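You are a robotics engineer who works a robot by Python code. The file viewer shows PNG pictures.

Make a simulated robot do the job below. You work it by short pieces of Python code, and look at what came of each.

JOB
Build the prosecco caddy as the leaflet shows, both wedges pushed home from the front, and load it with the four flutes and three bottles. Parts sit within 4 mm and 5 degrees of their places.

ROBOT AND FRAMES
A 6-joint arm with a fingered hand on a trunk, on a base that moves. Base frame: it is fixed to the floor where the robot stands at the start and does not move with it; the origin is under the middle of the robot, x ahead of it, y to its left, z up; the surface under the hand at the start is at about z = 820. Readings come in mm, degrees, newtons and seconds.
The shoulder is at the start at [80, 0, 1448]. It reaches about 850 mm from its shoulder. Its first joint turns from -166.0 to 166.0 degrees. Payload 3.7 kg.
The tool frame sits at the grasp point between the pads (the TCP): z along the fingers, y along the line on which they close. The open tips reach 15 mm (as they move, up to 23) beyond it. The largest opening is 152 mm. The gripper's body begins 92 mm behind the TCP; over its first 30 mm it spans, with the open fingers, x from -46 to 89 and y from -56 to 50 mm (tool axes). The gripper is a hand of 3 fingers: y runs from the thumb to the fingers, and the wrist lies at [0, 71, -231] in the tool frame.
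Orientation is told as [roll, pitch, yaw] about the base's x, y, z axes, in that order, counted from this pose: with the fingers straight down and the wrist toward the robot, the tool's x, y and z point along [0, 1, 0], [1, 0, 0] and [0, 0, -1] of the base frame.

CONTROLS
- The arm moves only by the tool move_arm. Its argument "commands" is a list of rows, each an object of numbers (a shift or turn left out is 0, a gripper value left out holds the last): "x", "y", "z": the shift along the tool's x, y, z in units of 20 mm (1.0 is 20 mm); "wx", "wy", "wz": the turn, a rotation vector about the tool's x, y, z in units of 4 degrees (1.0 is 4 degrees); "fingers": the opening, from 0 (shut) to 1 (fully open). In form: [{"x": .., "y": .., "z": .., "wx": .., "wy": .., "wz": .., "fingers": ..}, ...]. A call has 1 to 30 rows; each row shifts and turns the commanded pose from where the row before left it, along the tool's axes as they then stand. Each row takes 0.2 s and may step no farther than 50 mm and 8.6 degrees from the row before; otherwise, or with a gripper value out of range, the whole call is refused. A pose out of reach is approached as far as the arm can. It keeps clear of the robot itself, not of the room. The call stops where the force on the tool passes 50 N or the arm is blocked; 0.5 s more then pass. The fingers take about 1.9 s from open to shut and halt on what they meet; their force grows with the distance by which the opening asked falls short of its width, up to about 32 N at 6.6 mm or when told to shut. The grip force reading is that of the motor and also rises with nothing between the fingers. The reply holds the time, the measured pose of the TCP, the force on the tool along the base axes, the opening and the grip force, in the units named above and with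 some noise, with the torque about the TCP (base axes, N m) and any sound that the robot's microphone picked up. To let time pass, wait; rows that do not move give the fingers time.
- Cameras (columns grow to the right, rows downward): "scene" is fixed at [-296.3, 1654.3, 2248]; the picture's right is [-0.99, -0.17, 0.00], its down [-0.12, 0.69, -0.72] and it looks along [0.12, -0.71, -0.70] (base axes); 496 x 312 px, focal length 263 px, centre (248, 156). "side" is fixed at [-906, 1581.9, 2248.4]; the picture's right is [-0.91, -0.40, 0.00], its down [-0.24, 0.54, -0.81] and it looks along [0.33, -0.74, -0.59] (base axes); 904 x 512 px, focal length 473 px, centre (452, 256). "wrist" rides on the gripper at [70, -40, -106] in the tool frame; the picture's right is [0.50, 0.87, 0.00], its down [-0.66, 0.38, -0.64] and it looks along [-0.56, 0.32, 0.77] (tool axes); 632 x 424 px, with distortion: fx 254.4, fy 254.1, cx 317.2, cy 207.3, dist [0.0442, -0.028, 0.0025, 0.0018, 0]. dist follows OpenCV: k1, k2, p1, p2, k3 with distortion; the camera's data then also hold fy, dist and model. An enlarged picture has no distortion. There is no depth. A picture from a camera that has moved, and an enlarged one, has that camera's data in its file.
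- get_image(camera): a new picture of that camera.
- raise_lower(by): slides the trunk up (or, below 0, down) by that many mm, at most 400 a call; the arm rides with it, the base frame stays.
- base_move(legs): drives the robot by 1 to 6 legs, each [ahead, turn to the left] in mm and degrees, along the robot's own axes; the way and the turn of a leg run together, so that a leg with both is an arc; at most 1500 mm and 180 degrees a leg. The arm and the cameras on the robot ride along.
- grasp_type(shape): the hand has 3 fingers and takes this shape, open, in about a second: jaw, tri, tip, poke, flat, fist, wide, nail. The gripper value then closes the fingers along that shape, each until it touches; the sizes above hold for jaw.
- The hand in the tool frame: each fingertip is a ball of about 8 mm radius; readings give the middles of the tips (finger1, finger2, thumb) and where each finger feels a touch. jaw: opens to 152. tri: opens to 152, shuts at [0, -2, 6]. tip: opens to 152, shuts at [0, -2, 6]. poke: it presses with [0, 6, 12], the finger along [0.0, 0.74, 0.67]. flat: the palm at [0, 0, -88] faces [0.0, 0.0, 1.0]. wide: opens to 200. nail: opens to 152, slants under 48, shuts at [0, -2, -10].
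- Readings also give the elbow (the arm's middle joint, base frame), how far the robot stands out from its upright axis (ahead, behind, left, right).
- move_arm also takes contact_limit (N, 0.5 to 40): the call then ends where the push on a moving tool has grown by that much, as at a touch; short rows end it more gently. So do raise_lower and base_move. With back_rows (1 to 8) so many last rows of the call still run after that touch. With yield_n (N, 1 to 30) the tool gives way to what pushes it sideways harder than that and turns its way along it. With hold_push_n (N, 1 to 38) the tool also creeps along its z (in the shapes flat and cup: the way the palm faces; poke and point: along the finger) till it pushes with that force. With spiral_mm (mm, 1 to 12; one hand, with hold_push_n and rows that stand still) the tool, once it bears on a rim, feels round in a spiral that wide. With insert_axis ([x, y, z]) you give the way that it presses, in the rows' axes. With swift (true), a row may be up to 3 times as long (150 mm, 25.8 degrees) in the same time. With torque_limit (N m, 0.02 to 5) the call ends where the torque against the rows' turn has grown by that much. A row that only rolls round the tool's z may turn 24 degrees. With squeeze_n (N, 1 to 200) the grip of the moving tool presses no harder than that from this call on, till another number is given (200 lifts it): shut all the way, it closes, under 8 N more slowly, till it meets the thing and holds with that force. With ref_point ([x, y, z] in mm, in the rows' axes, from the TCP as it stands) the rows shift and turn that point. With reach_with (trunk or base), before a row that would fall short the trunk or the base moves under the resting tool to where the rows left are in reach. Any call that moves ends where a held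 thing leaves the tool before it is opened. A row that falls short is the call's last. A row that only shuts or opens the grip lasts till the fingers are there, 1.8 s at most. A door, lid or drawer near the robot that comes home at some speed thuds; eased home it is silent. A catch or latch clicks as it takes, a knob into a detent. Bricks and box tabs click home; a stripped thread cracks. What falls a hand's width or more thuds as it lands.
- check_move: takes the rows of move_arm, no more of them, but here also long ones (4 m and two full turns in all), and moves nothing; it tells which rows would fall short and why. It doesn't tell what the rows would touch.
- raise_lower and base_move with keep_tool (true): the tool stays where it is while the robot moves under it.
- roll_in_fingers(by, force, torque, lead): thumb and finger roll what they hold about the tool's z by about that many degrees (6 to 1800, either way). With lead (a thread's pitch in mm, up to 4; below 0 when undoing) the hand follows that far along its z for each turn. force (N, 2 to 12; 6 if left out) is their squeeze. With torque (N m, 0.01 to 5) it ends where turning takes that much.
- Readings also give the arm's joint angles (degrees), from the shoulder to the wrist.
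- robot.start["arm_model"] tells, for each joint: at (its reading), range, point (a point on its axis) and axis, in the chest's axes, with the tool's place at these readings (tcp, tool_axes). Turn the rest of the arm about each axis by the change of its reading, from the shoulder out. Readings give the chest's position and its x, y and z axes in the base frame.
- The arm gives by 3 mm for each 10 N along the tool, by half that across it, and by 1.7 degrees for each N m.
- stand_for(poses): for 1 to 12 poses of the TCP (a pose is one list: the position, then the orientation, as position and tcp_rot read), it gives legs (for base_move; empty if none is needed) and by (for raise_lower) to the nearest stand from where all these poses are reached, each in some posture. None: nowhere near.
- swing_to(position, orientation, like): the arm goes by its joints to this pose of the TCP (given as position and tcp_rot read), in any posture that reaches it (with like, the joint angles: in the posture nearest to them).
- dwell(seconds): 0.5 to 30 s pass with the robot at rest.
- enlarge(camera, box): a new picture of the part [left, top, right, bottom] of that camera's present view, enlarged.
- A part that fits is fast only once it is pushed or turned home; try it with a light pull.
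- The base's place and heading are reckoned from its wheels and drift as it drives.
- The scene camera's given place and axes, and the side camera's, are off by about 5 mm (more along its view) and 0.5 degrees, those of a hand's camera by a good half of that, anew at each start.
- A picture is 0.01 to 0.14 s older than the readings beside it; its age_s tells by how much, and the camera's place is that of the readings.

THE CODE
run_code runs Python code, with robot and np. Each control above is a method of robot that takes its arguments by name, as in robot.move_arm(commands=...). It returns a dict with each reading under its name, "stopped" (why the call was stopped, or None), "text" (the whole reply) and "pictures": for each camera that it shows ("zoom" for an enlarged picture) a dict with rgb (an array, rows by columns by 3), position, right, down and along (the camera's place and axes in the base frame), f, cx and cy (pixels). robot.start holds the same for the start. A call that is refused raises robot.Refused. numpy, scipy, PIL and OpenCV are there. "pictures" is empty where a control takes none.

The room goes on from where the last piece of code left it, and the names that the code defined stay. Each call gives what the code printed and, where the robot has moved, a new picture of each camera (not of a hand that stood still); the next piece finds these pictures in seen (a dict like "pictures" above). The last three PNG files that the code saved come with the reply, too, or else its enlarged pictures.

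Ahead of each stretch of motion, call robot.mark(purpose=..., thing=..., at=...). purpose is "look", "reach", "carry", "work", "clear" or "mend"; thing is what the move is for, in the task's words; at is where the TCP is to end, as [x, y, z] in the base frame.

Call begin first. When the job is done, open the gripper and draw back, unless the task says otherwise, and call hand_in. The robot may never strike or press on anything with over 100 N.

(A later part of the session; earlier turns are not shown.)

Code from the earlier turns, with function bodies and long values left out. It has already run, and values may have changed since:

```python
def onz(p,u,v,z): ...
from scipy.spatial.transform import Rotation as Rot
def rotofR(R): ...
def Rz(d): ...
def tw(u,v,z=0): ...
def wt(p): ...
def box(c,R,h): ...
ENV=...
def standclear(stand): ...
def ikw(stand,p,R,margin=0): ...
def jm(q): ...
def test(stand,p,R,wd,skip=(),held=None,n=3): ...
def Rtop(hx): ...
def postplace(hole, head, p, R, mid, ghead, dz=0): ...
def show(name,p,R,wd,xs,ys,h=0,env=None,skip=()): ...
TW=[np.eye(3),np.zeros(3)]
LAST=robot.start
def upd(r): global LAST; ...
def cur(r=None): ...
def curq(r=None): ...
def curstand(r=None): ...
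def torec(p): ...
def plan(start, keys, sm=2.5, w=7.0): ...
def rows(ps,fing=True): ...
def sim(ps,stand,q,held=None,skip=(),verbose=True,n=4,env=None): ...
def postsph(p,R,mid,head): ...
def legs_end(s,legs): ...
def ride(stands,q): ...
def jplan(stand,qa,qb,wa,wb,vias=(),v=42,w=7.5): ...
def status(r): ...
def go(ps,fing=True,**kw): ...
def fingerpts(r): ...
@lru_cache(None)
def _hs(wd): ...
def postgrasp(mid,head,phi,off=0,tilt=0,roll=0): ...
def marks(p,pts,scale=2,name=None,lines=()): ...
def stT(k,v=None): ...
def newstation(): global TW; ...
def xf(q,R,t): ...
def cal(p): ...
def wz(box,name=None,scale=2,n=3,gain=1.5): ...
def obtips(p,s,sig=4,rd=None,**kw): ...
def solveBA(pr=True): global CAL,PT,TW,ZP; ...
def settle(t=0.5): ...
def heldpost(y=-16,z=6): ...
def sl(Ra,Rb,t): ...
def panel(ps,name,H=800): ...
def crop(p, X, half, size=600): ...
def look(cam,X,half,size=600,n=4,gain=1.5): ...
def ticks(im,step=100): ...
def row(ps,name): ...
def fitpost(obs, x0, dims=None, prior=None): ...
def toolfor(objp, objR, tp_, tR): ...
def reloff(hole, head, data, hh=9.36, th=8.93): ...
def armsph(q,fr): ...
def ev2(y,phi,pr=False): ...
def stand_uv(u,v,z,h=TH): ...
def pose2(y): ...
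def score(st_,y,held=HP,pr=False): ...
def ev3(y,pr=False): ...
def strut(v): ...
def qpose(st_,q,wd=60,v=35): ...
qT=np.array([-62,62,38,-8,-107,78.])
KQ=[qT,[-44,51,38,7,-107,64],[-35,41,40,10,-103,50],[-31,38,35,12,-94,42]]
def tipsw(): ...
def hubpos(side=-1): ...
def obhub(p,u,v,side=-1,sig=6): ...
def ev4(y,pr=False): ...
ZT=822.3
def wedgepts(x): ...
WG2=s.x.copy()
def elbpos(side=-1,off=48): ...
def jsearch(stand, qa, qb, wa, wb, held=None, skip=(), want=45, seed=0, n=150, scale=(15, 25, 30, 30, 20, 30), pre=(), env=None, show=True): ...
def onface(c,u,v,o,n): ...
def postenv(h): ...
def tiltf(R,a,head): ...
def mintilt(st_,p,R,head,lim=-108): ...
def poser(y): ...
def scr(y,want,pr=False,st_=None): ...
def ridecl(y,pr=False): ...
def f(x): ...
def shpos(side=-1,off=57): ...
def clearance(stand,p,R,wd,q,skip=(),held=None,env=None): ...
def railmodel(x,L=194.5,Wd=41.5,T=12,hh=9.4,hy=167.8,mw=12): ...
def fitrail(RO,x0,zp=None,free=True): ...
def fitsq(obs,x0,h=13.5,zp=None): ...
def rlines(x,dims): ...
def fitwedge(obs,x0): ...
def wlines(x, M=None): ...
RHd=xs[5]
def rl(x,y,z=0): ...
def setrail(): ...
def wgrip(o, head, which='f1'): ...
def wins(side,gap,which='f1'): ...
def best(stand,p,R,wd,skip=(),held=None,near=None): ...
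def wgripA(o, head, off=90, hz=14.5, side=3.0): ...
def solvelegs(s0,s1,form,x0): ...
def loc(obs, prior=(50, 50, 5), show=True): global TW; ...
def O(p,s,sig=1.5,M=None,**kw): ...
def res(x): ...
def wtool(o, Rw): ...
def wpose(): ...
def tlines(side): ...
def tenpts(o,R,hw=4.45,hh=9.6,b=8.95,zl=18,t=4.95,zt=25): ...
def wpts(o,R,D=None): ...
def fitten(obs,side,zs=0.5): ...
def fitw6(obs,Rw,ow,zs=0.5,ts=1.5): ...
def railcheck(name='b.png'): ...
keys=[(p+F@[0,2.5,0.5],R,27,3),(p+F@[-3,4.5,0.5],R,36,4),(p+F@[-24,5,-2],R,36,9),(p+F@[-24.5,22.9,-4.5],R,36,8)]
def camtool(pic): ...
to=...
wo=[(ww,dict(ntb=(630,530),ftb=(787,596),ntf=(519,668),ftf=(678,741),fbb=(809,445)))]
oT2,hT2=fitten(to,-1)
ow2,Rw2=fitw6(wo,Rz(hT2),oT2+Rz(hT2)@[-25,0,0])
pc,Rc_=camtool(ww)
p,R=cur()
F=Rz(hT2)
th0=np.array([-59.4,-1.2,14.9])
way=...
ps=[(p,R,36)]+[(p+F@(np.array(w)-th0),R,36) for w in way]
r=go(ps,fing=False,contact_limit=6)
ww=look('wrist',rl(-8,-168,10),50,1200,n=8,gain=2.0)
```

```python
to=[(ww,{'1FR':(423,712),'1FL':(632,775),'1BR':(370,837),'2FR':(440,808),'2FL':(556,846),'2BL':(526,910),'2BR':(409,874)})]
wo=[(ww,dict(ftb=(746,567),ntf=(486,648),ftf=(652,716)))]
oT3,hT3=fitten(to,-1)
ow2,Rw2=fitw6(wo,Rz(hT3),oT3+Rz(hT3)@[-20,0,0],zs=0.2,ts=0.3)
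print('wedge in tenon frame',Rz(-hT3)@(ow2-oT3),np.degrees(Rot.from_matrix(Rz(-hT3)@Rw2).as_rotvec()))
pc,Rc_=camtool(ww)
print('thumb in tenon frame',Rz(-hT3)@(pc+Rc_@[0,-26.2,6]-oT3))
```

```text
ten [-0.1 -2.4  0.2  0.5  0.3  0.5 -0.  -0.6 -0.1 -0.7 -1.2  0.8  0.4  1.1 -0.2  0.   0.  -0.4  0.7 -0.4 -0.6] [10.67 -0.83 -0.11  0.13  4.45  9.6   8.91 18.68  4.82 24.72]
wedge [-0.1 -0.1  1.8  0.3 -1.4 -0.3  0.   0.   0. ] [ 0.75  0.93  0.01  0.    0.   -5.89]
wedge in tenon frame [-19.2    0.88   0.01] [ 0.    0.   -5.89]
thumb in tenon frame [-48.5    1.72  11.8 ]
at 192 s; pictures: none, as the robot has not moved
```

```python
p,R=cur();F=Rz(hT3)
go([(p,R,36),(p+F@[0,0,3.0],R,36)],fing=False);print(LAST.get('touch'))
p,R=cur()
ps=[(p+F@[2.5*i,-min(i,4)*0.25,0],R,36) for i in range(9)]
r=go(ps,fing=False,contact_limit=7);print(r['text']);settle();print(LAST['fingertips'],LAST.get('touch'),LAST['mean force'],F.T@(cur()[0]-p))
ww=look('wrist',rl(2,-168,10),50,1200,n=8,gain=2.0);row([ww],'a.png');a,b=railcheck()
```

```text
stop: None | p [ 571.5 -400.8 1095.6] rot [-0.2  0.2 90.3] w 35.3 g 0.0 F [-2.3, 0.1, -0.9] T [0.05, -0.04, -0.06] q [ 104.   49.   59.  -16.  -72. -155.] stand [ 277.6  107.4   39.  1474.6]
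  err [-0.7  1.1 -3.9] [-0.   0.1 -0.1]
None
stop: stopped in row 8: the force on the tool changed by as much as was asked; the commanded pose now lies on the row's line, as far along as the tool got | p [ 585.3 -400.5 1099. ] rot [-0.2  0.3 90.2] w 34.8 g 0.0 F [-3.9, 1.1, 1.4] T [-0.01, 0.05, -0.1] q [ 102.   50.   57.  -18.  -71. -153.] stand [ 277.6  107.7   39.  1474.6]
  err [-6.2  0.1  3.4] [-0.1 -0.  -0.1]
time_s: 195.4
position: [599.1, -398.7, 1099.0]
tcp_rot: [-0.2, 0.3, 88.9]
wrist_force: [-3.9, 1.1, 1.4]
ft_torque: [-0.01, 0.05, -0.1]
width: 34.8
grip_force: 0.0
shape: jaw
fingertips: [[21.4, 12.9, 6.5], [-23.1, 14.2, 7.6], [-0.3, -26.1, 6.5]]
touch: [-, -, [-7.1, -26.9, 3.6]]
joint angles: [102.4, 50.5, 0.0, 56.7, -17.5, -70.8, -153.2]
elbow: [486.4, -92.3, 1285.7]
joints allow a turn about the tool's z of: [40.0, -10.0]
trunk travel left (down, up): [-835.0, 5.0]
robot x, y, heading: [300.0, 116.3, 37.9]
stands out: [268.0, 268.0, 304.0, 650.0]
chest position: [303.1, 116.4, 1474.6]
chest axes: [[0.7915, 0.6111, 0.0005], [-0.6111, 0.7915, -0.0003], [-0.0005, -0.0001, 1.0]]
stopped in row 8: the force on the tool changed by as much as was asked; the commanded pose now lies on the row's line, as far along as the tool got
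stop: None | p [ 585.3 -400.4 1098.8] rot [-0.3  0.3 90.3] w 35.3 g 0.0 F [-5.6, -0.4, 0.4] T [-0.04, 0.0, -0.14] q [ 102.   51.   57.  -18.  -71. -153.] stand [ 277.1  107.9   39.  1474.6]
[[21.4, 12.9, 6.5], [-23.1, 14.2, 7.6], [-0.3, -26.1, 6.5]] [None, None, [-6.3, -26.8, 4.2]] [-3.86, -0.13, 0.94] [13.79 -0.41  3.2 ]
at 196 s; pictures: scene, wrist, side, a.png, b.png
```

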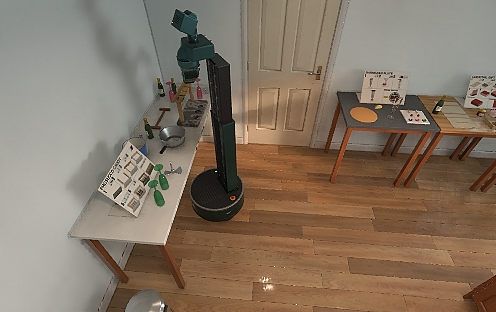

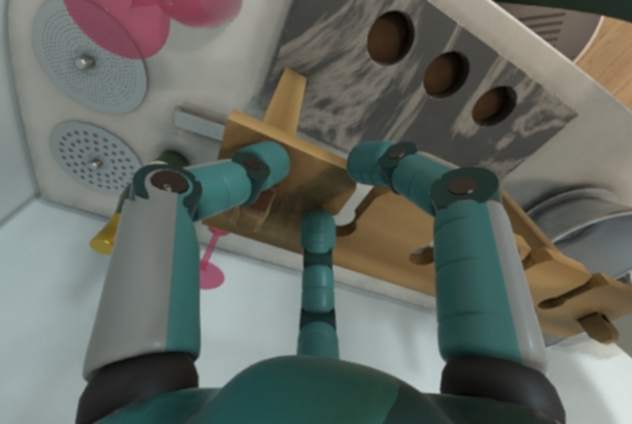

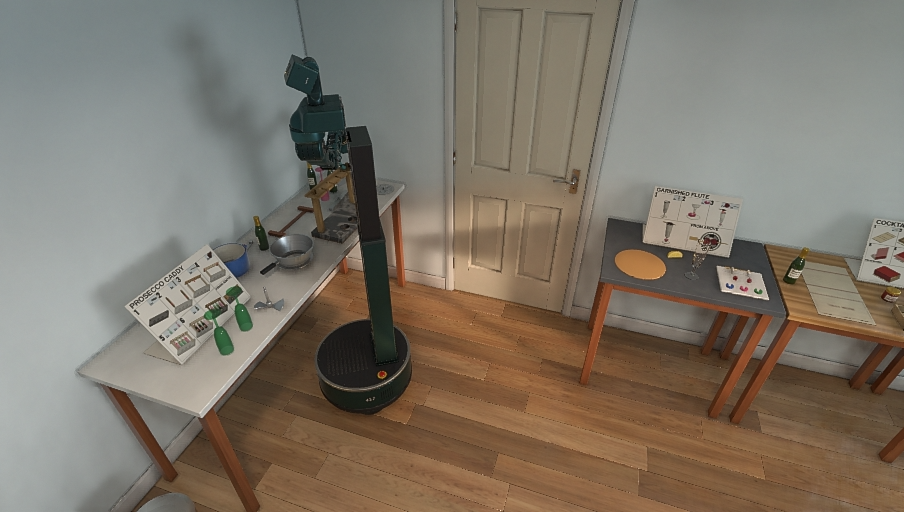

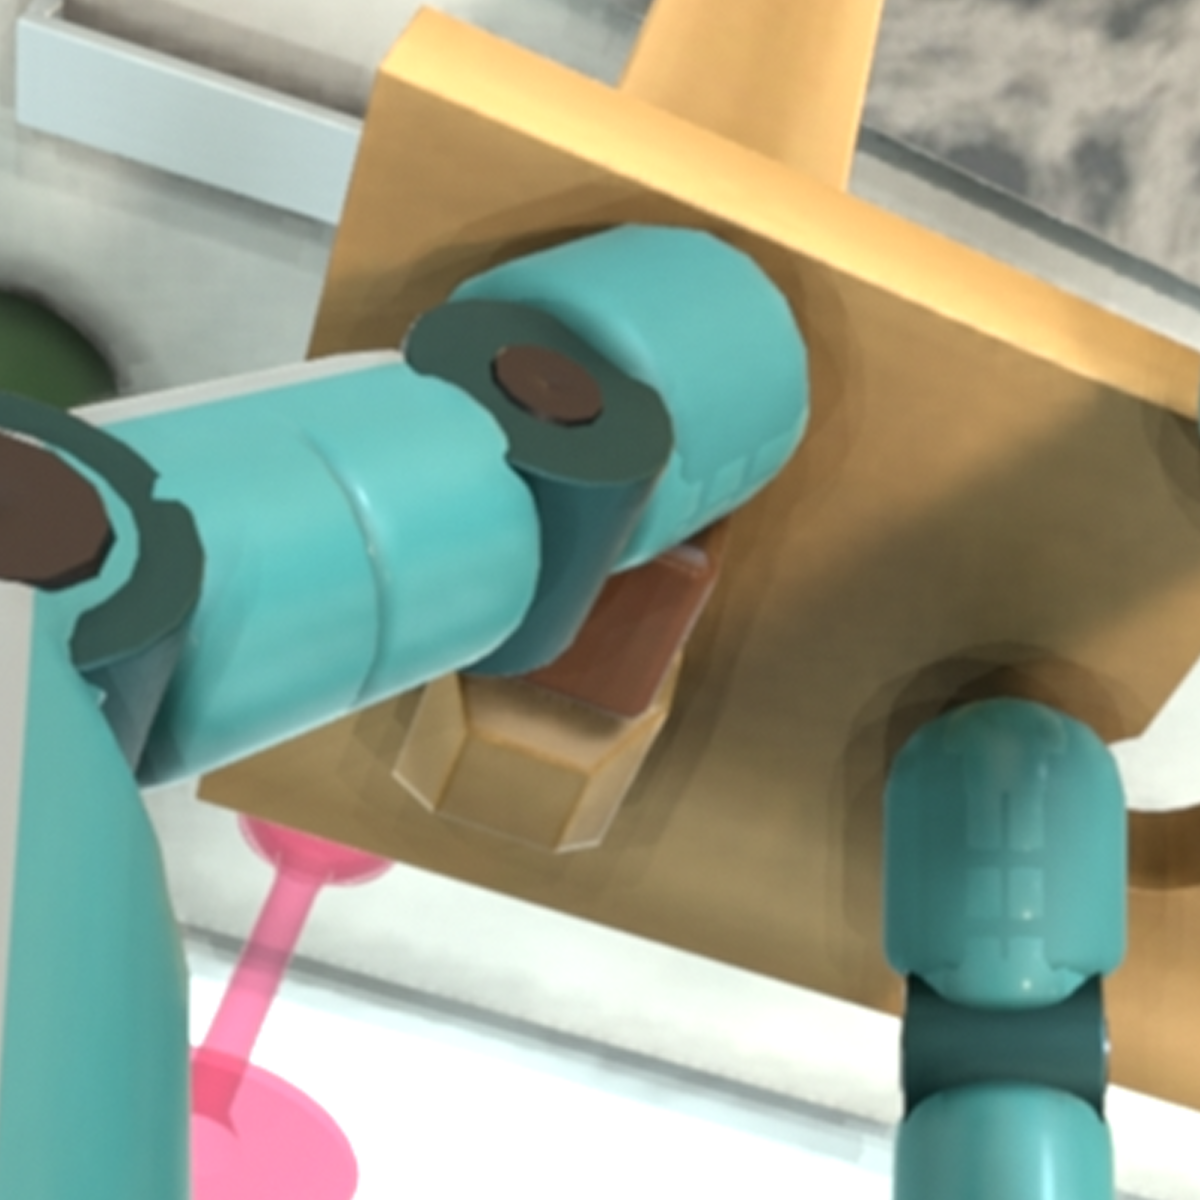

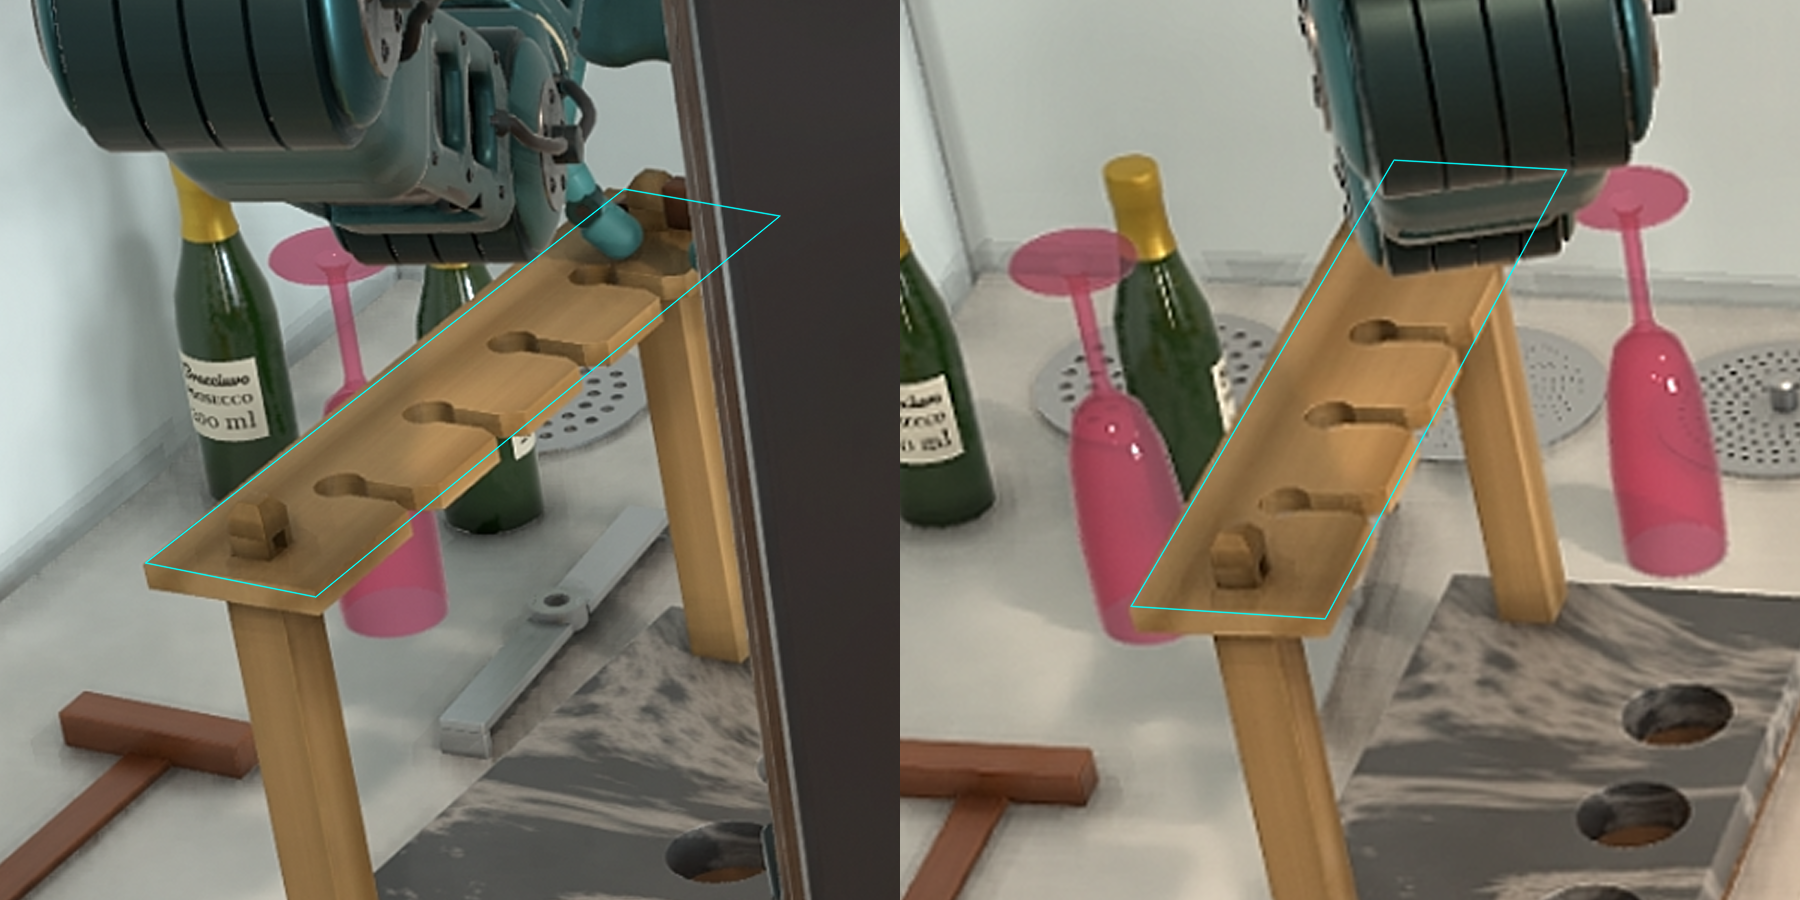

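```python
to=[(ww,{'1FL':(668,707),'1BR':(393,772),'2FR':(468,735),'2FL':(587,775),'2BL':(554,852),'2BR':(435,812)})]
wo=[(ww,dict(ftb=(722,556),ftf=(640,723)))]
oT3,hT3=fitten(to,-1)
X=onz(cal(ww),640,723,oT3[2]+21);X2=onz(cal(ww),521,677,oT3[2]+21);X3=onz(cal(ww),722,556,oT3[2]+21)
print([np.round(Rz(-hT3)@(x-oT3),1) for x in (X,X2,X3)])
a1=look('side',rl(5,-167.7,10),40,900,n=10,gain=1.8);row([a1],'a.png');print(r['text'][-300:]);print([k for k in r])
```

```text
ten [-0.1 -0.6  0.1  0.4  0.3 -0.4  0.5  0.3 -1.2 -0.  -0.   0.3 -0.   0.   0.  -0.   0.4 -0.3 -0.2] [11.95 -0.94 -0.02 -0.24  4.45  9.6   8.95 18.37  4.85 24.89]
[array([-8.5,  7.2, 21. ]), array([-8.7, -2.7, 21. ]), array([-27.,   7.,  21.])]
268.0, 304.0, 650.0]
chest position: [303.1, 116.4, 1474.6]
chest axes: [[0.7915, 0.6111, 0.0005], [-0.6111, 0.7915, -0.0003], [-0.0005, -0.0001, 1.0]]
stopped in row 8: the force on the tool changed by as much as was asked; the commanded pose now lies on the row's line, as far along as the tool got
['stopped', 'text', 'time_s', 'position', 'tcp_rot', 'wrist_force', 'ft_torque', 'width', 'grip_force', 'shape', 'fingertips', 'touch', 'joint angles', 'elbow', "joints allow a turn about the tool's z of", 'trunk travel left (down, up)', 'robot x, y, heading', 'stands out', 'chest position', 'chest axes', 'stopped in row 8', 'pictures']
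at 196 s; pictures: a.png
```

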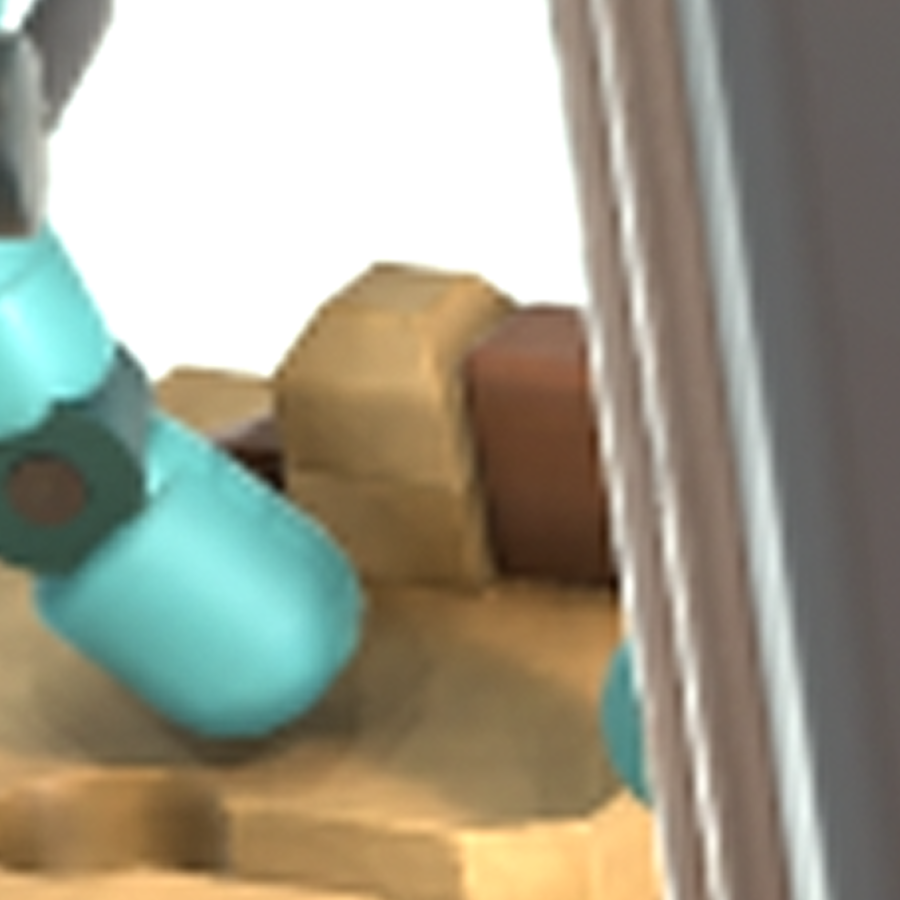

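```python
p,R=cur()
ps=plan((p,R,36),[(p+F@[-14,0,0.5],R,36,4),(p+F@[-24,4,12],R,36,8),(p+F@[-34,14,45],R,36,16)],sm=1)
robot.mark(purpose='clear',thing='wedge',at=torec(ps[-1][0]))
go(ps,fing=False);settle()
ww=look('wrist',rl(-5,-168,10),50,1200,n=8,gain=1.8);row([ww],'a.png');a,b=railcheck()
```

```text
stop: None | p [ 551.2 -389.7 1143.7] rot [-0.4  0.2 90.4] w 35.3 g 0.1 F [-1.1, 0.4, -0.7] T [0.01, -0.01, -0.02] q [ 105.   48.   72.  -14.  -83. -160.] stand [ 280.   107.6   39.  1474.6]
  err [ 0.6 -1.2 -0.1] [ 0.1 -0.1  0.1]
stop: None | p [ 551.3 -390.2 1143.5] rot [-0.4  0.2 90.4] w 35.3 g 0.1 F [0.8, 0.1, 0.7] T [0.02, -0.02, 0.01] q [ 105.   48.   72.  -14.  -83. -160.] stand [ 279.9  107.5   39.  1474.6]
at 199 s; pictures: scene, wrist, side, a.png, b.png
```

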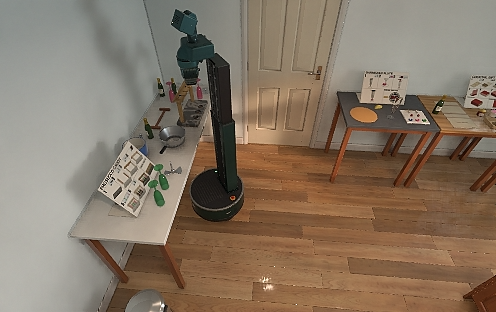

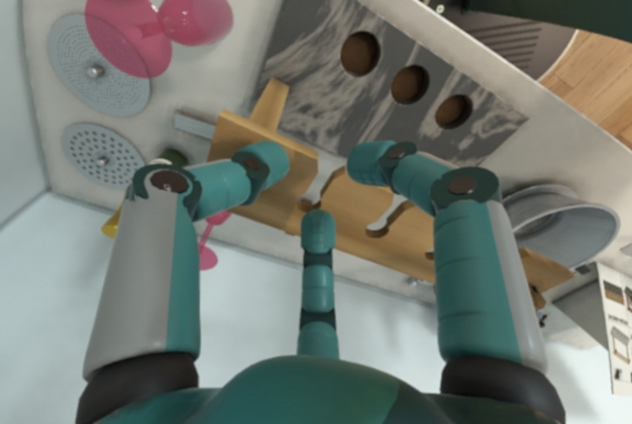

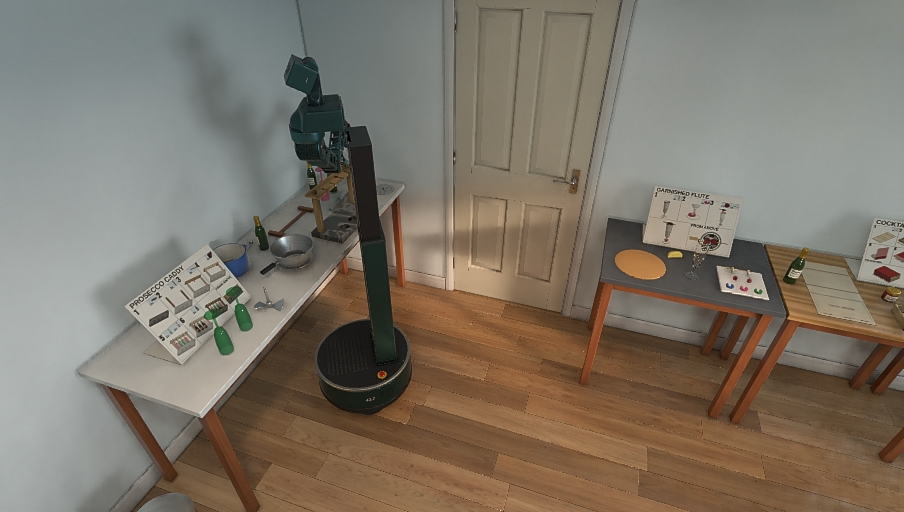

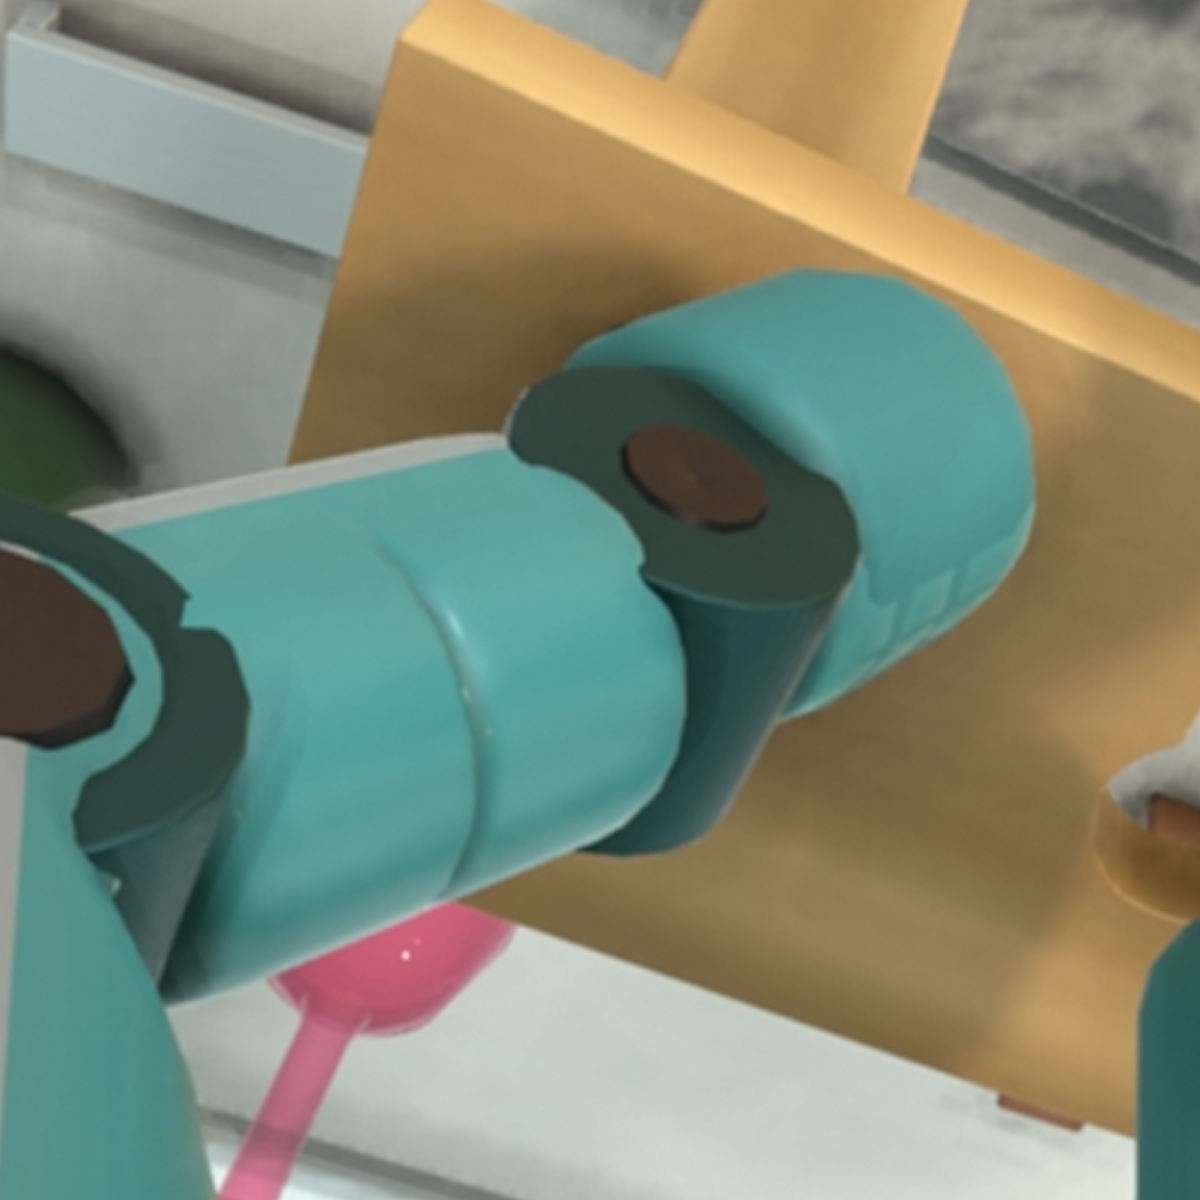

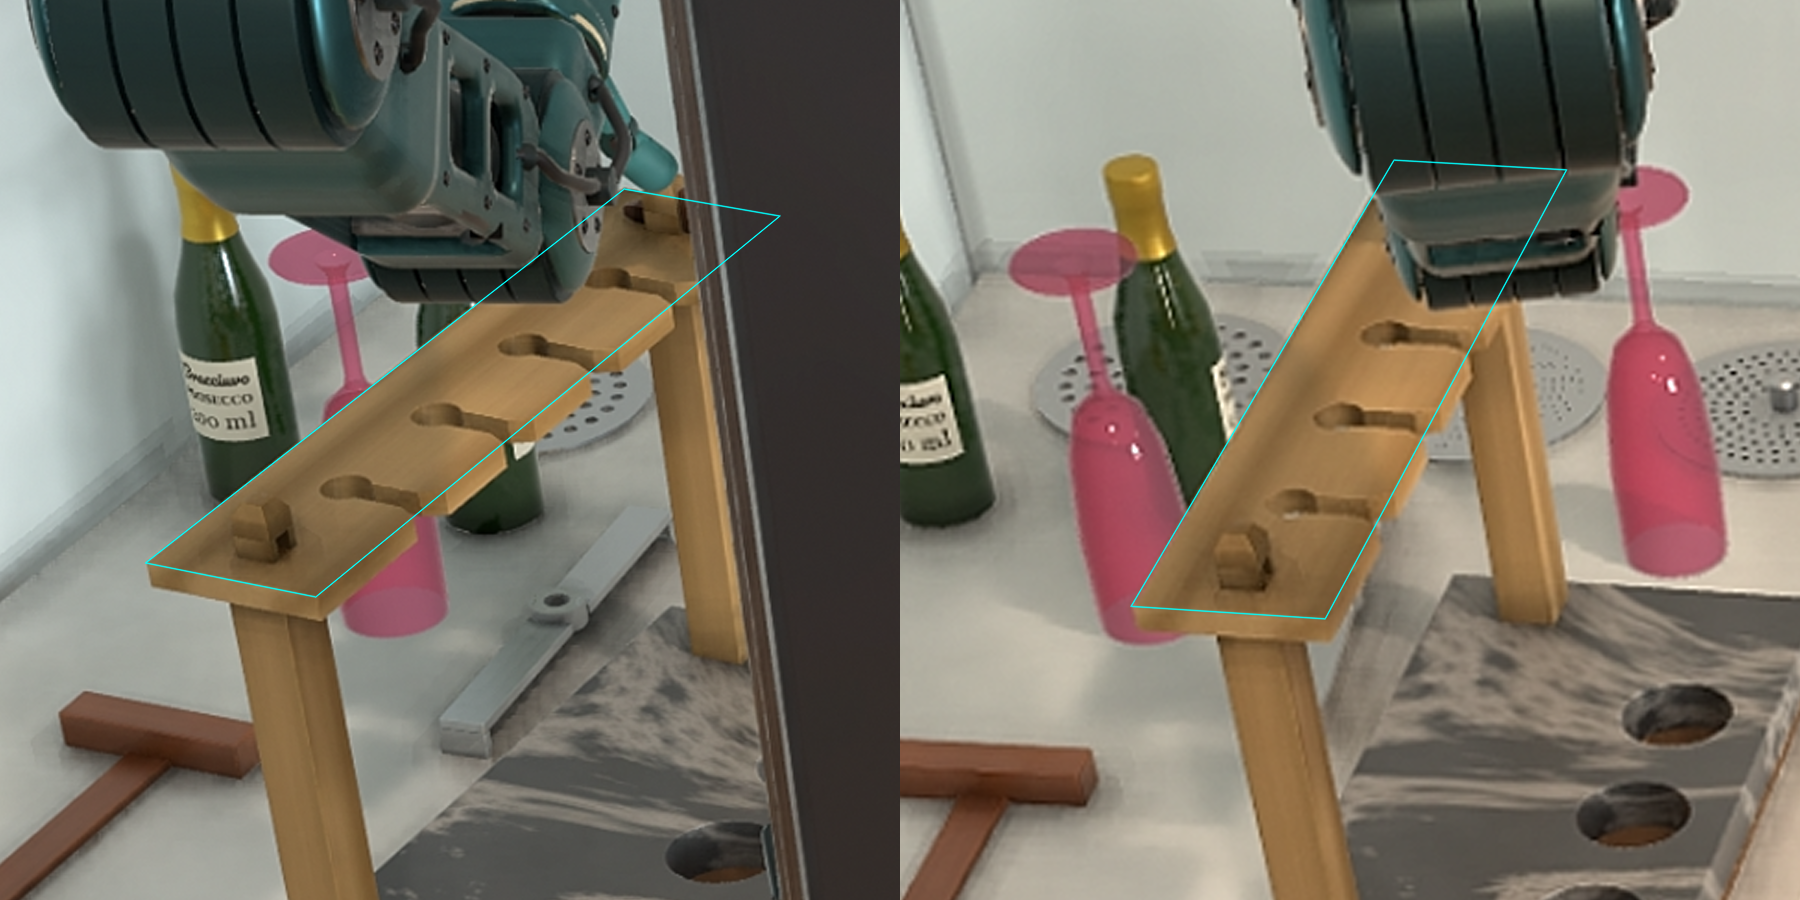

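```python
a1=look('side',rl(0,-167.7,10),40,900,n=10,gain=1.6)
L=wlines(None,(Rz(RHd),rl(-9,-167.7,0)))+tlines(-1)[:3]
row([a1['rgb'],marks(a1,{},1,lines=L)],'a.png')
W2=np.array([WG2[0],WG2[1],832.])
a2=look('side',W2+[-60,0,60],230,900,n=6);b2=look('scene',W2+[-60,0,60],230,900,n=6)
row([marks(a2,{},1,lines=wlines(WG2)),marks(b2,{},1,lines=wlines(WG2))],'b.png')
print(KQ,qT)
```

```text
[array([ -62.,   62.,   38.,   -8., -107.,   78.]), [-44, 51, 38, 7, -107, 64], [-35, 41, 40, 10, -103, 50], [-31, 38, 35, 12, -94, 42]] [ -62.   62.   38.   -8. -107.   78.]
at 199 s; pictures: a.png, b.png
```

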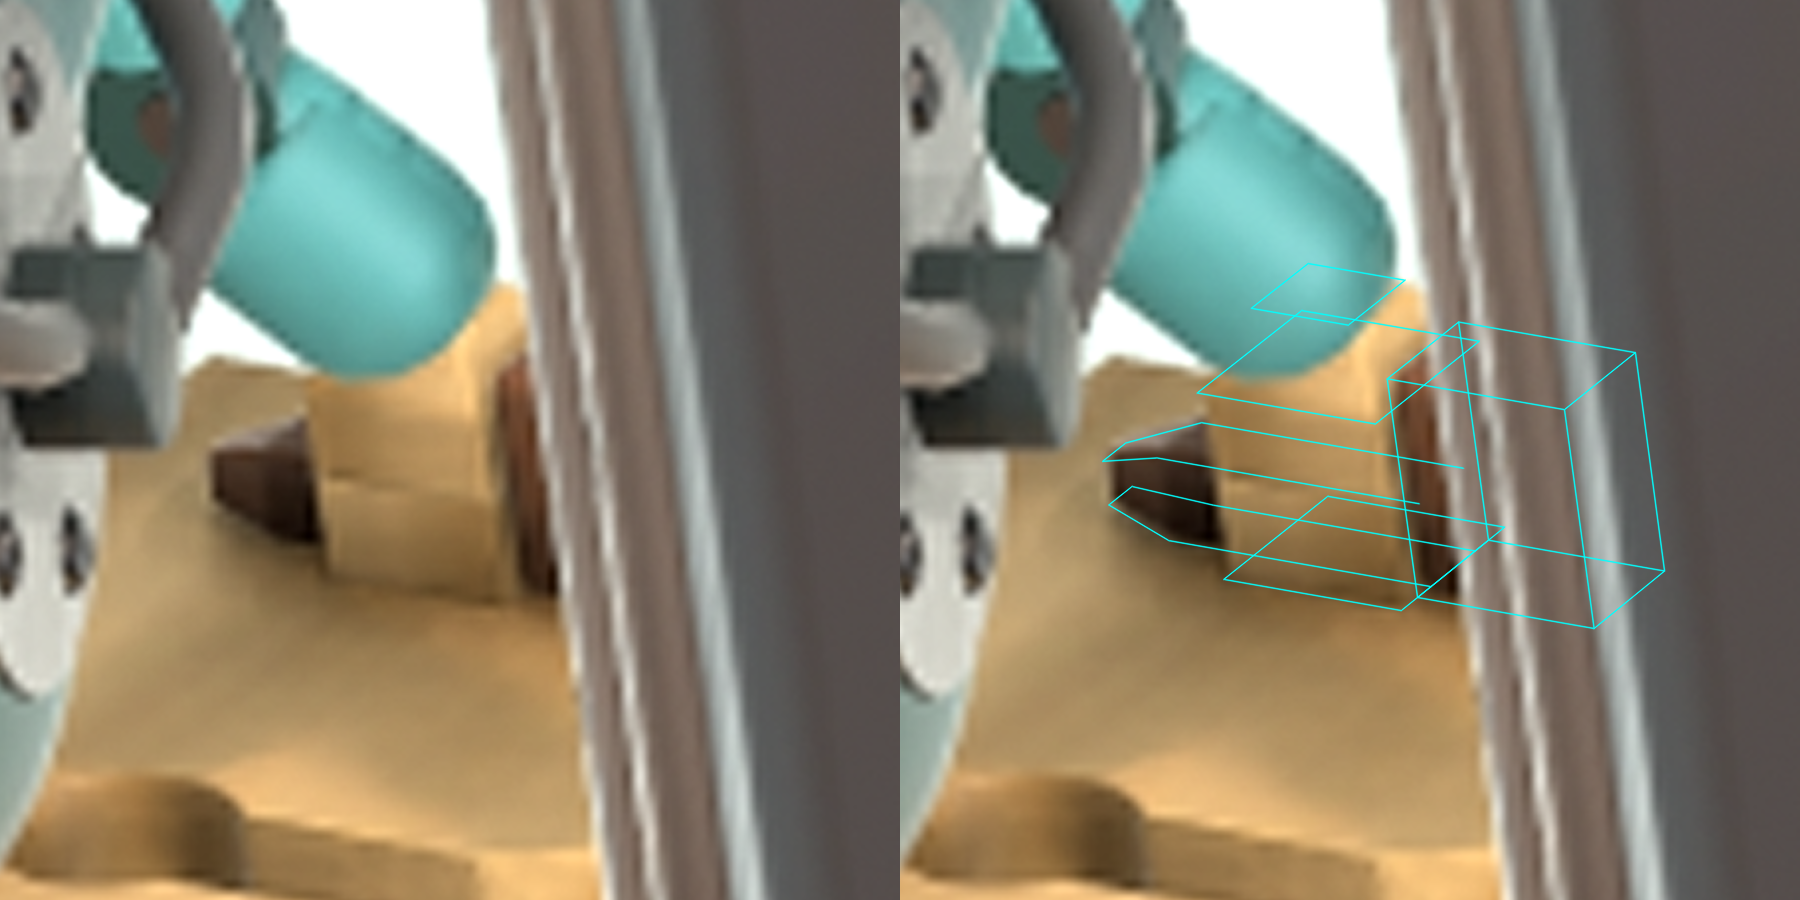

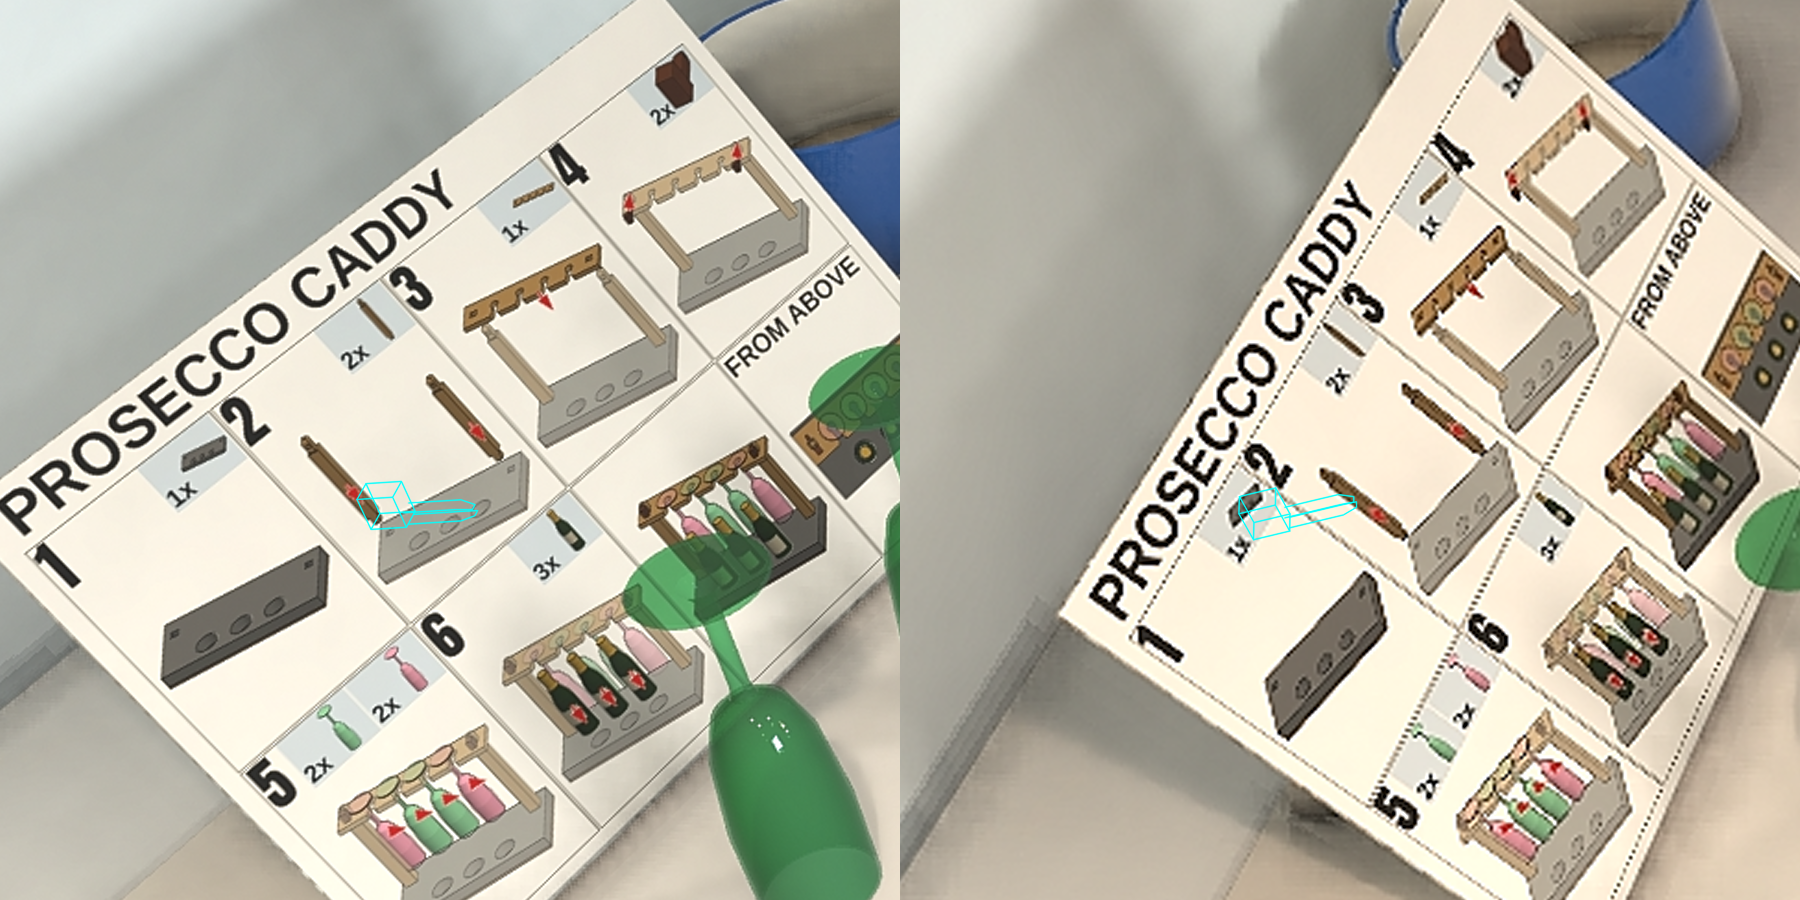

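```python
ENV['wedgeR']=[box(rl(-18,-167.7,10.5),Rz(RHd),[9,6.2,10.5])]
sk2=(('table','fing'),('wedge2','fing'))
o2=np.array([WG2[0],WG2[1],ZT])
print(wt(o2))
for nm,(pp,RR) in {'A90':wgripA(o2,209.1,90,15),'A210':wgripA(o2,209.1,210,15),'B120':wgrip(o2,209.1,'f1'),'B240':wgrip(o2,209.1,'f2')}.items():
    res=[]
    for su in range(0,111,10):
        for v in range(1150,1620,25):
            s=stand_uv(su,v,1477)
            o=[]
            for dz in (0,25,50):
                sol=[q for q in ikw(s,pp+[0,0,dz],RR) if abs(q[0])<100]
                if not sol: break
                c=[(min(clearance(s,pp+[0,0,dz],RR,36,q,sk2).items(),key=lambda t:t[1]),q) for q in sol];c=max(c,key=lambda t:t[0][1]);o.append((round(c[0][1]),c[0][0],round(c[1][2]),round(jm(c[1]))))
            if len(o)==3 and o[0][2]>=12: res.append((min(a[0] for a in o[:2]),su,v,o))
    res.sort(key=lambda t:-t[0]);print(nm)
    for t in res[:5]: print('  ',t)
```

```text
[ 488.25 1394.31  822.3 ]
A90
   (15, 110, 1150, [(18, ('wall', 'arm'), 14, 12), (15, ('leaflet', 'arm'), 40, 38), (16, ('leaflet', 'arm'), 51, 32)])
   (11, 80, 1250, [(18, ('wall', 'arm'), 16, 14), (11, ('leaflet', 'arm'), 41, 30), (14, ('leaflet', 'arm'), 51, 24)])
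   (11, 90, 1450, [(18, ('wall', 'arm'), 20, 18), (11, ('leaflet', 'arm'), 41, 16), (14, ('leaflet', 'arm'), 52, 9)])
   (11, 110, 1500, [(18, ('wall', 'arm'), 25, 22), (11, ('leaflet', 'arm'), 43, 12), (13, ('leaflet', 'arm'), 53, 5)])
   (10, 100, 1475, [(18, ('wall', 'arm'), 24, 22), (10, ('leaflet', 'arm'), 43, 14), (14, ('leaflet', 'arm'), 53, 7)])
A210
   (5, 90, 1400, [(5, ('wall', 'arm'), 21, 19), (5, ('wall', 'arm'), 41, 14), (5, ('wall', 'arm'), 52, 7)])
   (5, 90, 1425, [(5, ('wall', 'arm'), 25, 23), (5, ('wall', 'arm'), 43, 15), (5, ('wall', 'arm'), 53, 8)])
   (5, 90, 1450, [(5, ('wall', 'arm'), 26, 24), (5, ('wall', 'arm'), 43, 16), (5, ('wall', 'arm'), 53, 10)])
   (5, 90, 1475, [(5, ('wall', 'arm'), 25, 23), (5, ('wall', 'arm'), 43, 18), (5, ('wall', 'arm'), 53, 12)])
   (5, 90, 1500, [(5, ('wall', 'arm'), 22, 20), (5, ('wall', 'arm'), 42, 20), (5, ('wall', 'arm'), 52, 14)])
B120
   (-15, 110, 1325, [(-15, ('wall', 'arm'), 21, 19), (-15, ('wall', 'arm'), 42, 11), (-15, ('wall', 'arm'), 52, 4)])
   (-15, 110, 1350, [(-15, ('wall', 'arm'), 23, 21), (-15, ('wall', 'arm'), 42, 10), (-15, ('wall', 'arm'), 53, 2)])
   (-15, 110, 1375, [(-15, ('wall', 'arm'), 23, 20), (-15, ('wall', 'arm'), 42, 8), (-15, ('wall', 'arm'), 53, 1)])
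   (-15, 110, 1400, [(-15, ('wall', 'arm'), 19, 17), (-15, ('wall', 'arm'), 41, 8), (-15, ('wall', 'arm'), 52, 0)])
B240
   (4, 60, 1425, [(14, ('leaflet', 'arm'), 17, 15), (4, ('leaflet', 'arm'), 41, 31), (9, ('leaflet', 'arm'), 52, 25)])
   (4, 70, 1575, [(15, ('leaflet', 'arm'), 18, 16), (4, ('leaflet', 'arm'), 41, 39), (9, ('leaflet', 'arm'), 52, 37)])
   (3, 60, 1450, [(8, ('leaflet', 'arm'), 22, 20), (3, ('leaflet', 'arm'), 42, 33), (9, ('leaflet', 'arm'), 52, 27)])
   (3, 60, 1500, [(9, ('leaflet', 'arm'), 21, 19), (3, ('leaflet', 'arm'), 42, 37), (9, ('leaflet', 'arm'), 52, 31)])
   (3, 70, 1375, [(9, ('leaflet', 'arm'), 22, 20), (3, ('leaflet', 'arm'), 42, 27), (9, ('leaflet', 'arm'), 52, 21)])
at 199 s; pictures: none, as the robot has not moved
```

```python
pp,RR=wgripA(o2,209.1,90,15)
def evalst(s,pp,RR,dzs=(0,12,25,50),wd=32):
    o=[]
    for dz in dzs:
        sol=[q for q in ikw(s,pp+[0,0,dz],RR) if abs(q[0])<110]
        if not sol: return None
        c=[(min(clearance(s,pp+[0,0,dz],RR,wd,q,sk2+(('wall','arm'),)).items(),key=lambda t:t[1]),q) for q in sol];c=max(c,key=lambda t:t[0][1]);o.append((round(c[0][1]),c[0][0][0][:4]+c[0][0][1][:1],round(c[1][2]),round(jm(c[1]))))
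    return o
res=[]
for zt in (1477,1450,1420,1390,1350):
  for su in (95,105,115):
    for v in range(960,1260,10):
        s=stand_uv(su,v,zt);o=evalst(s,pp,RR)
        if o and o[0][2]>=12: res.append((min(a[0] for a in o),zt,su,v,o))
res.sort(key=lambda t:-t[0])
seen_=set()
for t in res:
    if (t[1],t[2]) not in seen_: seen_.add((t[1],t[2]));print(t)
s=stand_uv(105,1160,1477);test(s,pp,RR,32,sk2,n=8)
```

```text
(15, 1477, 115, 1140, [(24, 'wallf', 18, 16), (17, 'leafa', 33, 31), (15, 'leafa', 41, 39), (16, 'leafa', 51, 33)])
(12, 1477, 95, 1190, [(24, 'wallf', 16, 14), (15, 'leafa', 32, 30), (12, 'leafa', 40, 35), (16, 'leafa', 51, 29)])
(12, 1477, 105, 1170, [(20, 'leafa', 23, 21), (13, 'leafa', 35, 33), (12, 'leafa', 42, 36), (14, 'leafa', 53, 30)])
(7, 1450, 105, 1110, [(21, 'leafa', 19, 17), (9, 'leafa', 32, 30), (7, 'leafa', 40, 38), (8, 'leafa', 50, 33)])
(6, 1450, 95, 1130, [(20, 'leafa', 19, 17), (9, 'leafa', 32, 30), (6, 'leafa', 40, 37), (8, 'leafa', 50, 31)])
(3, 1450, 115, 1100, [(11, 'leafa', 27, 25), (5, 'leafa', 36, 34), (3, 'leafa', 43, 39), (6, 'leafa', 52, 33)])
(1, 1420, 115, 1050, [(16, 'leafa', 19, 17), (3, 'leafa', 32, 30), (1, 'leafa', 39, 37), (2, 'leafa', 49, 35)])
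(-3, 1420, 105, 1070, [(6, 'leafa', 24, 22), (-2, 'leafa', 34, 32), (-3, 'leafa', 41, 38), (-1, 'leafa', 50, 33)])
(-6, 1420, 95, 1090, [(1, 'leafa', 27, 25), (-5, 'leafa', 35, 33), (-6, 'leafa', 42, 36), (-3, 'leafa', 51, 31)])
(-6, 1390, 105, 1030, [(8, 'leafa', 19, 17), (-4, 'leafa', 31, 29), (-6, 'leafa', 38, 36), (-4, 'leafa', 47, 33)])
(-7, 1390, 115, 1020, [(1, 'leafa', 24, 22), (-6, 'leafa', 33, 31), (-7, 'leafa', 39, 37), (-4, 'leafa', 48, 34)])
(-9, 1350, 115, 980, [(4, 'leafa', 16, 14), (-7, 'leafa', 29, 27), (-9, 'leafa', 36, 34), (-6, 'leafa', 44, 34)])
(-11, 1390, 95, 1050, [(-5, 'leafa', 25, 23), (-10, 'leafa', 34, 32), (-11, 'leafa', 40, 37), (-8, 'leafa', 49, 31)])
(-18, 1350, 95, 1010, [(-13, 'leafa', 25, 23), (-17, 'leafa', 33, 31), (-18, 'leafa', 38, 36), (-15, 'leafa', 46, 31)])
(-18, 1350, 105, 1000, [(-15, 'leafa', 28, 26), (-18, 'leafa', 34, 32), (-18, 'leafa', 40, 37), (-14, 'leafa', 47, 32)])
  no ik
at 199 s; pictures: none, as the robot has not moved
```

```python
SB=stand_uv(110,1152,1476);print(SB,standclear(SB),evalst(SB,pp,RR))
qpk=[q for q in ikw(SB,pp,RR) if abs(q[0])<110];print(np.round(qpk))
for z,tl in ((1090,0),(1090,15),(1060,10)):
    Pv=tw(440,1110,z);Rv=tiltf(RR,tl,5);print(z,tl);test(SB,Pv,Rv,36)
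s0=curstand();SB0=stand_uv(40,1152,1474.6)
from scipy.optimize import minimize
def planlegs(s0,s1,form,x0,want=50,wt_=2.2):
    def cost(x):
        L=form(x);sts=legs_end(s0,L);e=sts[-1]
        c=sum(abs(d)+wt_*abs(a) for d,a in L)+0.5*((e[0]-s1[0])**2+(e[1]-s1[1])**2+(4*(e[2]-s1[2]))**2)
        return c+2*max(0,want-min(standclear(s) for s in sts))**2
    s=minimize(cost,x0,method='Nelder-Mead',options=dict(maxfev=1500,xatol=.3,fatol=.5));L=[[round(float(a),1) for a in l] for l in form(s.x)]
    sts=legs_end(s0,L);print(round(s.fun),L,np.round(sts[-1]),round(min(standclear(s) for s in sts)));return L
L1=planlegs(s0,SB0,lambda x:[[x[0],x[1]],[x[2],x[3]],[x[4],x[5]]],[-120,45,230,0,180,-80])
L2=planlegs(s0,SB0,lambda x:[[0,x[0]],[x[1],x[2]],[x[3],x[4]]],[55,170,0,130,-90],want=35)
```

```text
(np.float64(400.87281777651464), np.float64(355.06800460670735), 5.13, 1476) 34.00000000000006 [(24, 'leafa', 21, 19), (15, 'leafa', 34, 32), (13, 'leafa', 41, 38), (15, 'leafa', 52, 32)]
[[-23.  39.  21.  44. -68.  69.]]
1090 0
  no ik
1090 15
  no ik
1060 10
  no ik
786 [[-115.1, 47.3], [251.1, 0.0], [134.4, -81.0]] [ 331.  347.    5. 1475.] 49
1883 [[0.0, 56.1], [162.6, 0.0], [113.3, -89.8]] [ 331.  348.    5. 1475.] 10
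at 199 s; pictures: none, as the robot has not moved
```

```python
sts=legs_end(s0,L1)+legs_end(legs_end(s0,L1)[-1],[[70,0]])
ph2=pp+[0,0,45];qh2=best(SB,ph2,RR,40,sk2,near=np.array([-23,39,21,44,-68,69]))[0];print(qh2)
def ridecl(q,sts,wd=40,held=None,step=2):
    m=(1e9,None)
    for s,(p,R) in list(zip(sts,ride(sts,q)))[::step]+[(sts[-1],ride(sts[-1:],q)[0])]:
        cl=clearance(s,p,R,wd,q,(),held);k=min(cl,key=cl.get)
        if cl[k]<m[0]: m=(cl[k],k)
    return m
def cst(q):
    p,R=ride([SB],q)[0];c=ridecl(q,sts,step=3)[0]
    return np.linalg.norm(p-ph2)+1.5*np.abs(q-qh2).sum()+2*max(0,50-c)**2+10*max(0,8-jm(q))**2
rng=np.random.default_rng(0);q=np.array([-5,30,95,35,-105,60.]);b=cst(q);sg=1
for i in range(350):
    w=q+rng.normal(size=6)*8*sg*(rng.random(6)<.5);c=cst(w)
    if c<b:q,b=w,c;sg=min(1,sg*1.3)
    else: sg=max(.15,sg*.97)
qT2=q;p,R=ride([SB],q)[0];print(np.round(q),b,wt(p),R[:,2],ridecl(q,sts))
```

```text
[-23.2   30.03  50.12  40.36 -82.97  83.04]
[ -50.   37.   93.   12. -104.   86.] 517.9851667263835 [ 513.29 1556.85 1162.15] [ 0.65  0.1  -0.76] (np.float64(48.68493642280248), ('wall', 'fing'))
at 199 s; pictures: none, as the robot has not moved
```

```python
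qc=curq()
def cst(q):
    p,R=ride([SB],q)[0];c=ridecl(q,sts,step=3)[0]
    wgt=np.array([6,3,3,1,1,1])
    return 0.5*np.linalg.norm(p-ph2)+(wgt*(np.abs(q-qh2)+np.abs(q-qc))).sum()*.5+.5*np.abs(q-qh2).sum()+2*max(0,50-c)**2+10*max(0,8-jm(q))**2
for q in ([10,40,90,30,-100,70.],[30,45,80,30,-100,70.]):
    q=np.array(q);b=cst(q);sg=1
    for i in range(300):
        w=q+rng.normal(size=6)*8*sg*(rng.random(6)<.5);c=cst(w)
        if c<b:q,b=w,c;sg=min(1,sg*1.3)
        else: sg=max(.15,sg*.97)
    p,R=ride([SB],q)[0];print(np.round(q),b,wt(p),R[:,2],ridecl(q,sts))
    qT2=q
```

```text
[  33.   14.  128.   32. -105.   82.] 1196.0796849004157 [ 513.04  930.45 1155.47] [ 0.55 -0.45 -0.7 ] (np.float64(44.70338433077661), ('leaflet', 'fing'))
[ 83.  30.  90.  43. -83.  59.] 1196.527058713071 [ 272.55  549.13 1159.1 ] [ 0.26 -0.78 -0.56] (np.float64(46.16422731957209), ('wall', 'fing'))
at 199 s; pictures: none, as the robot has not moved
```

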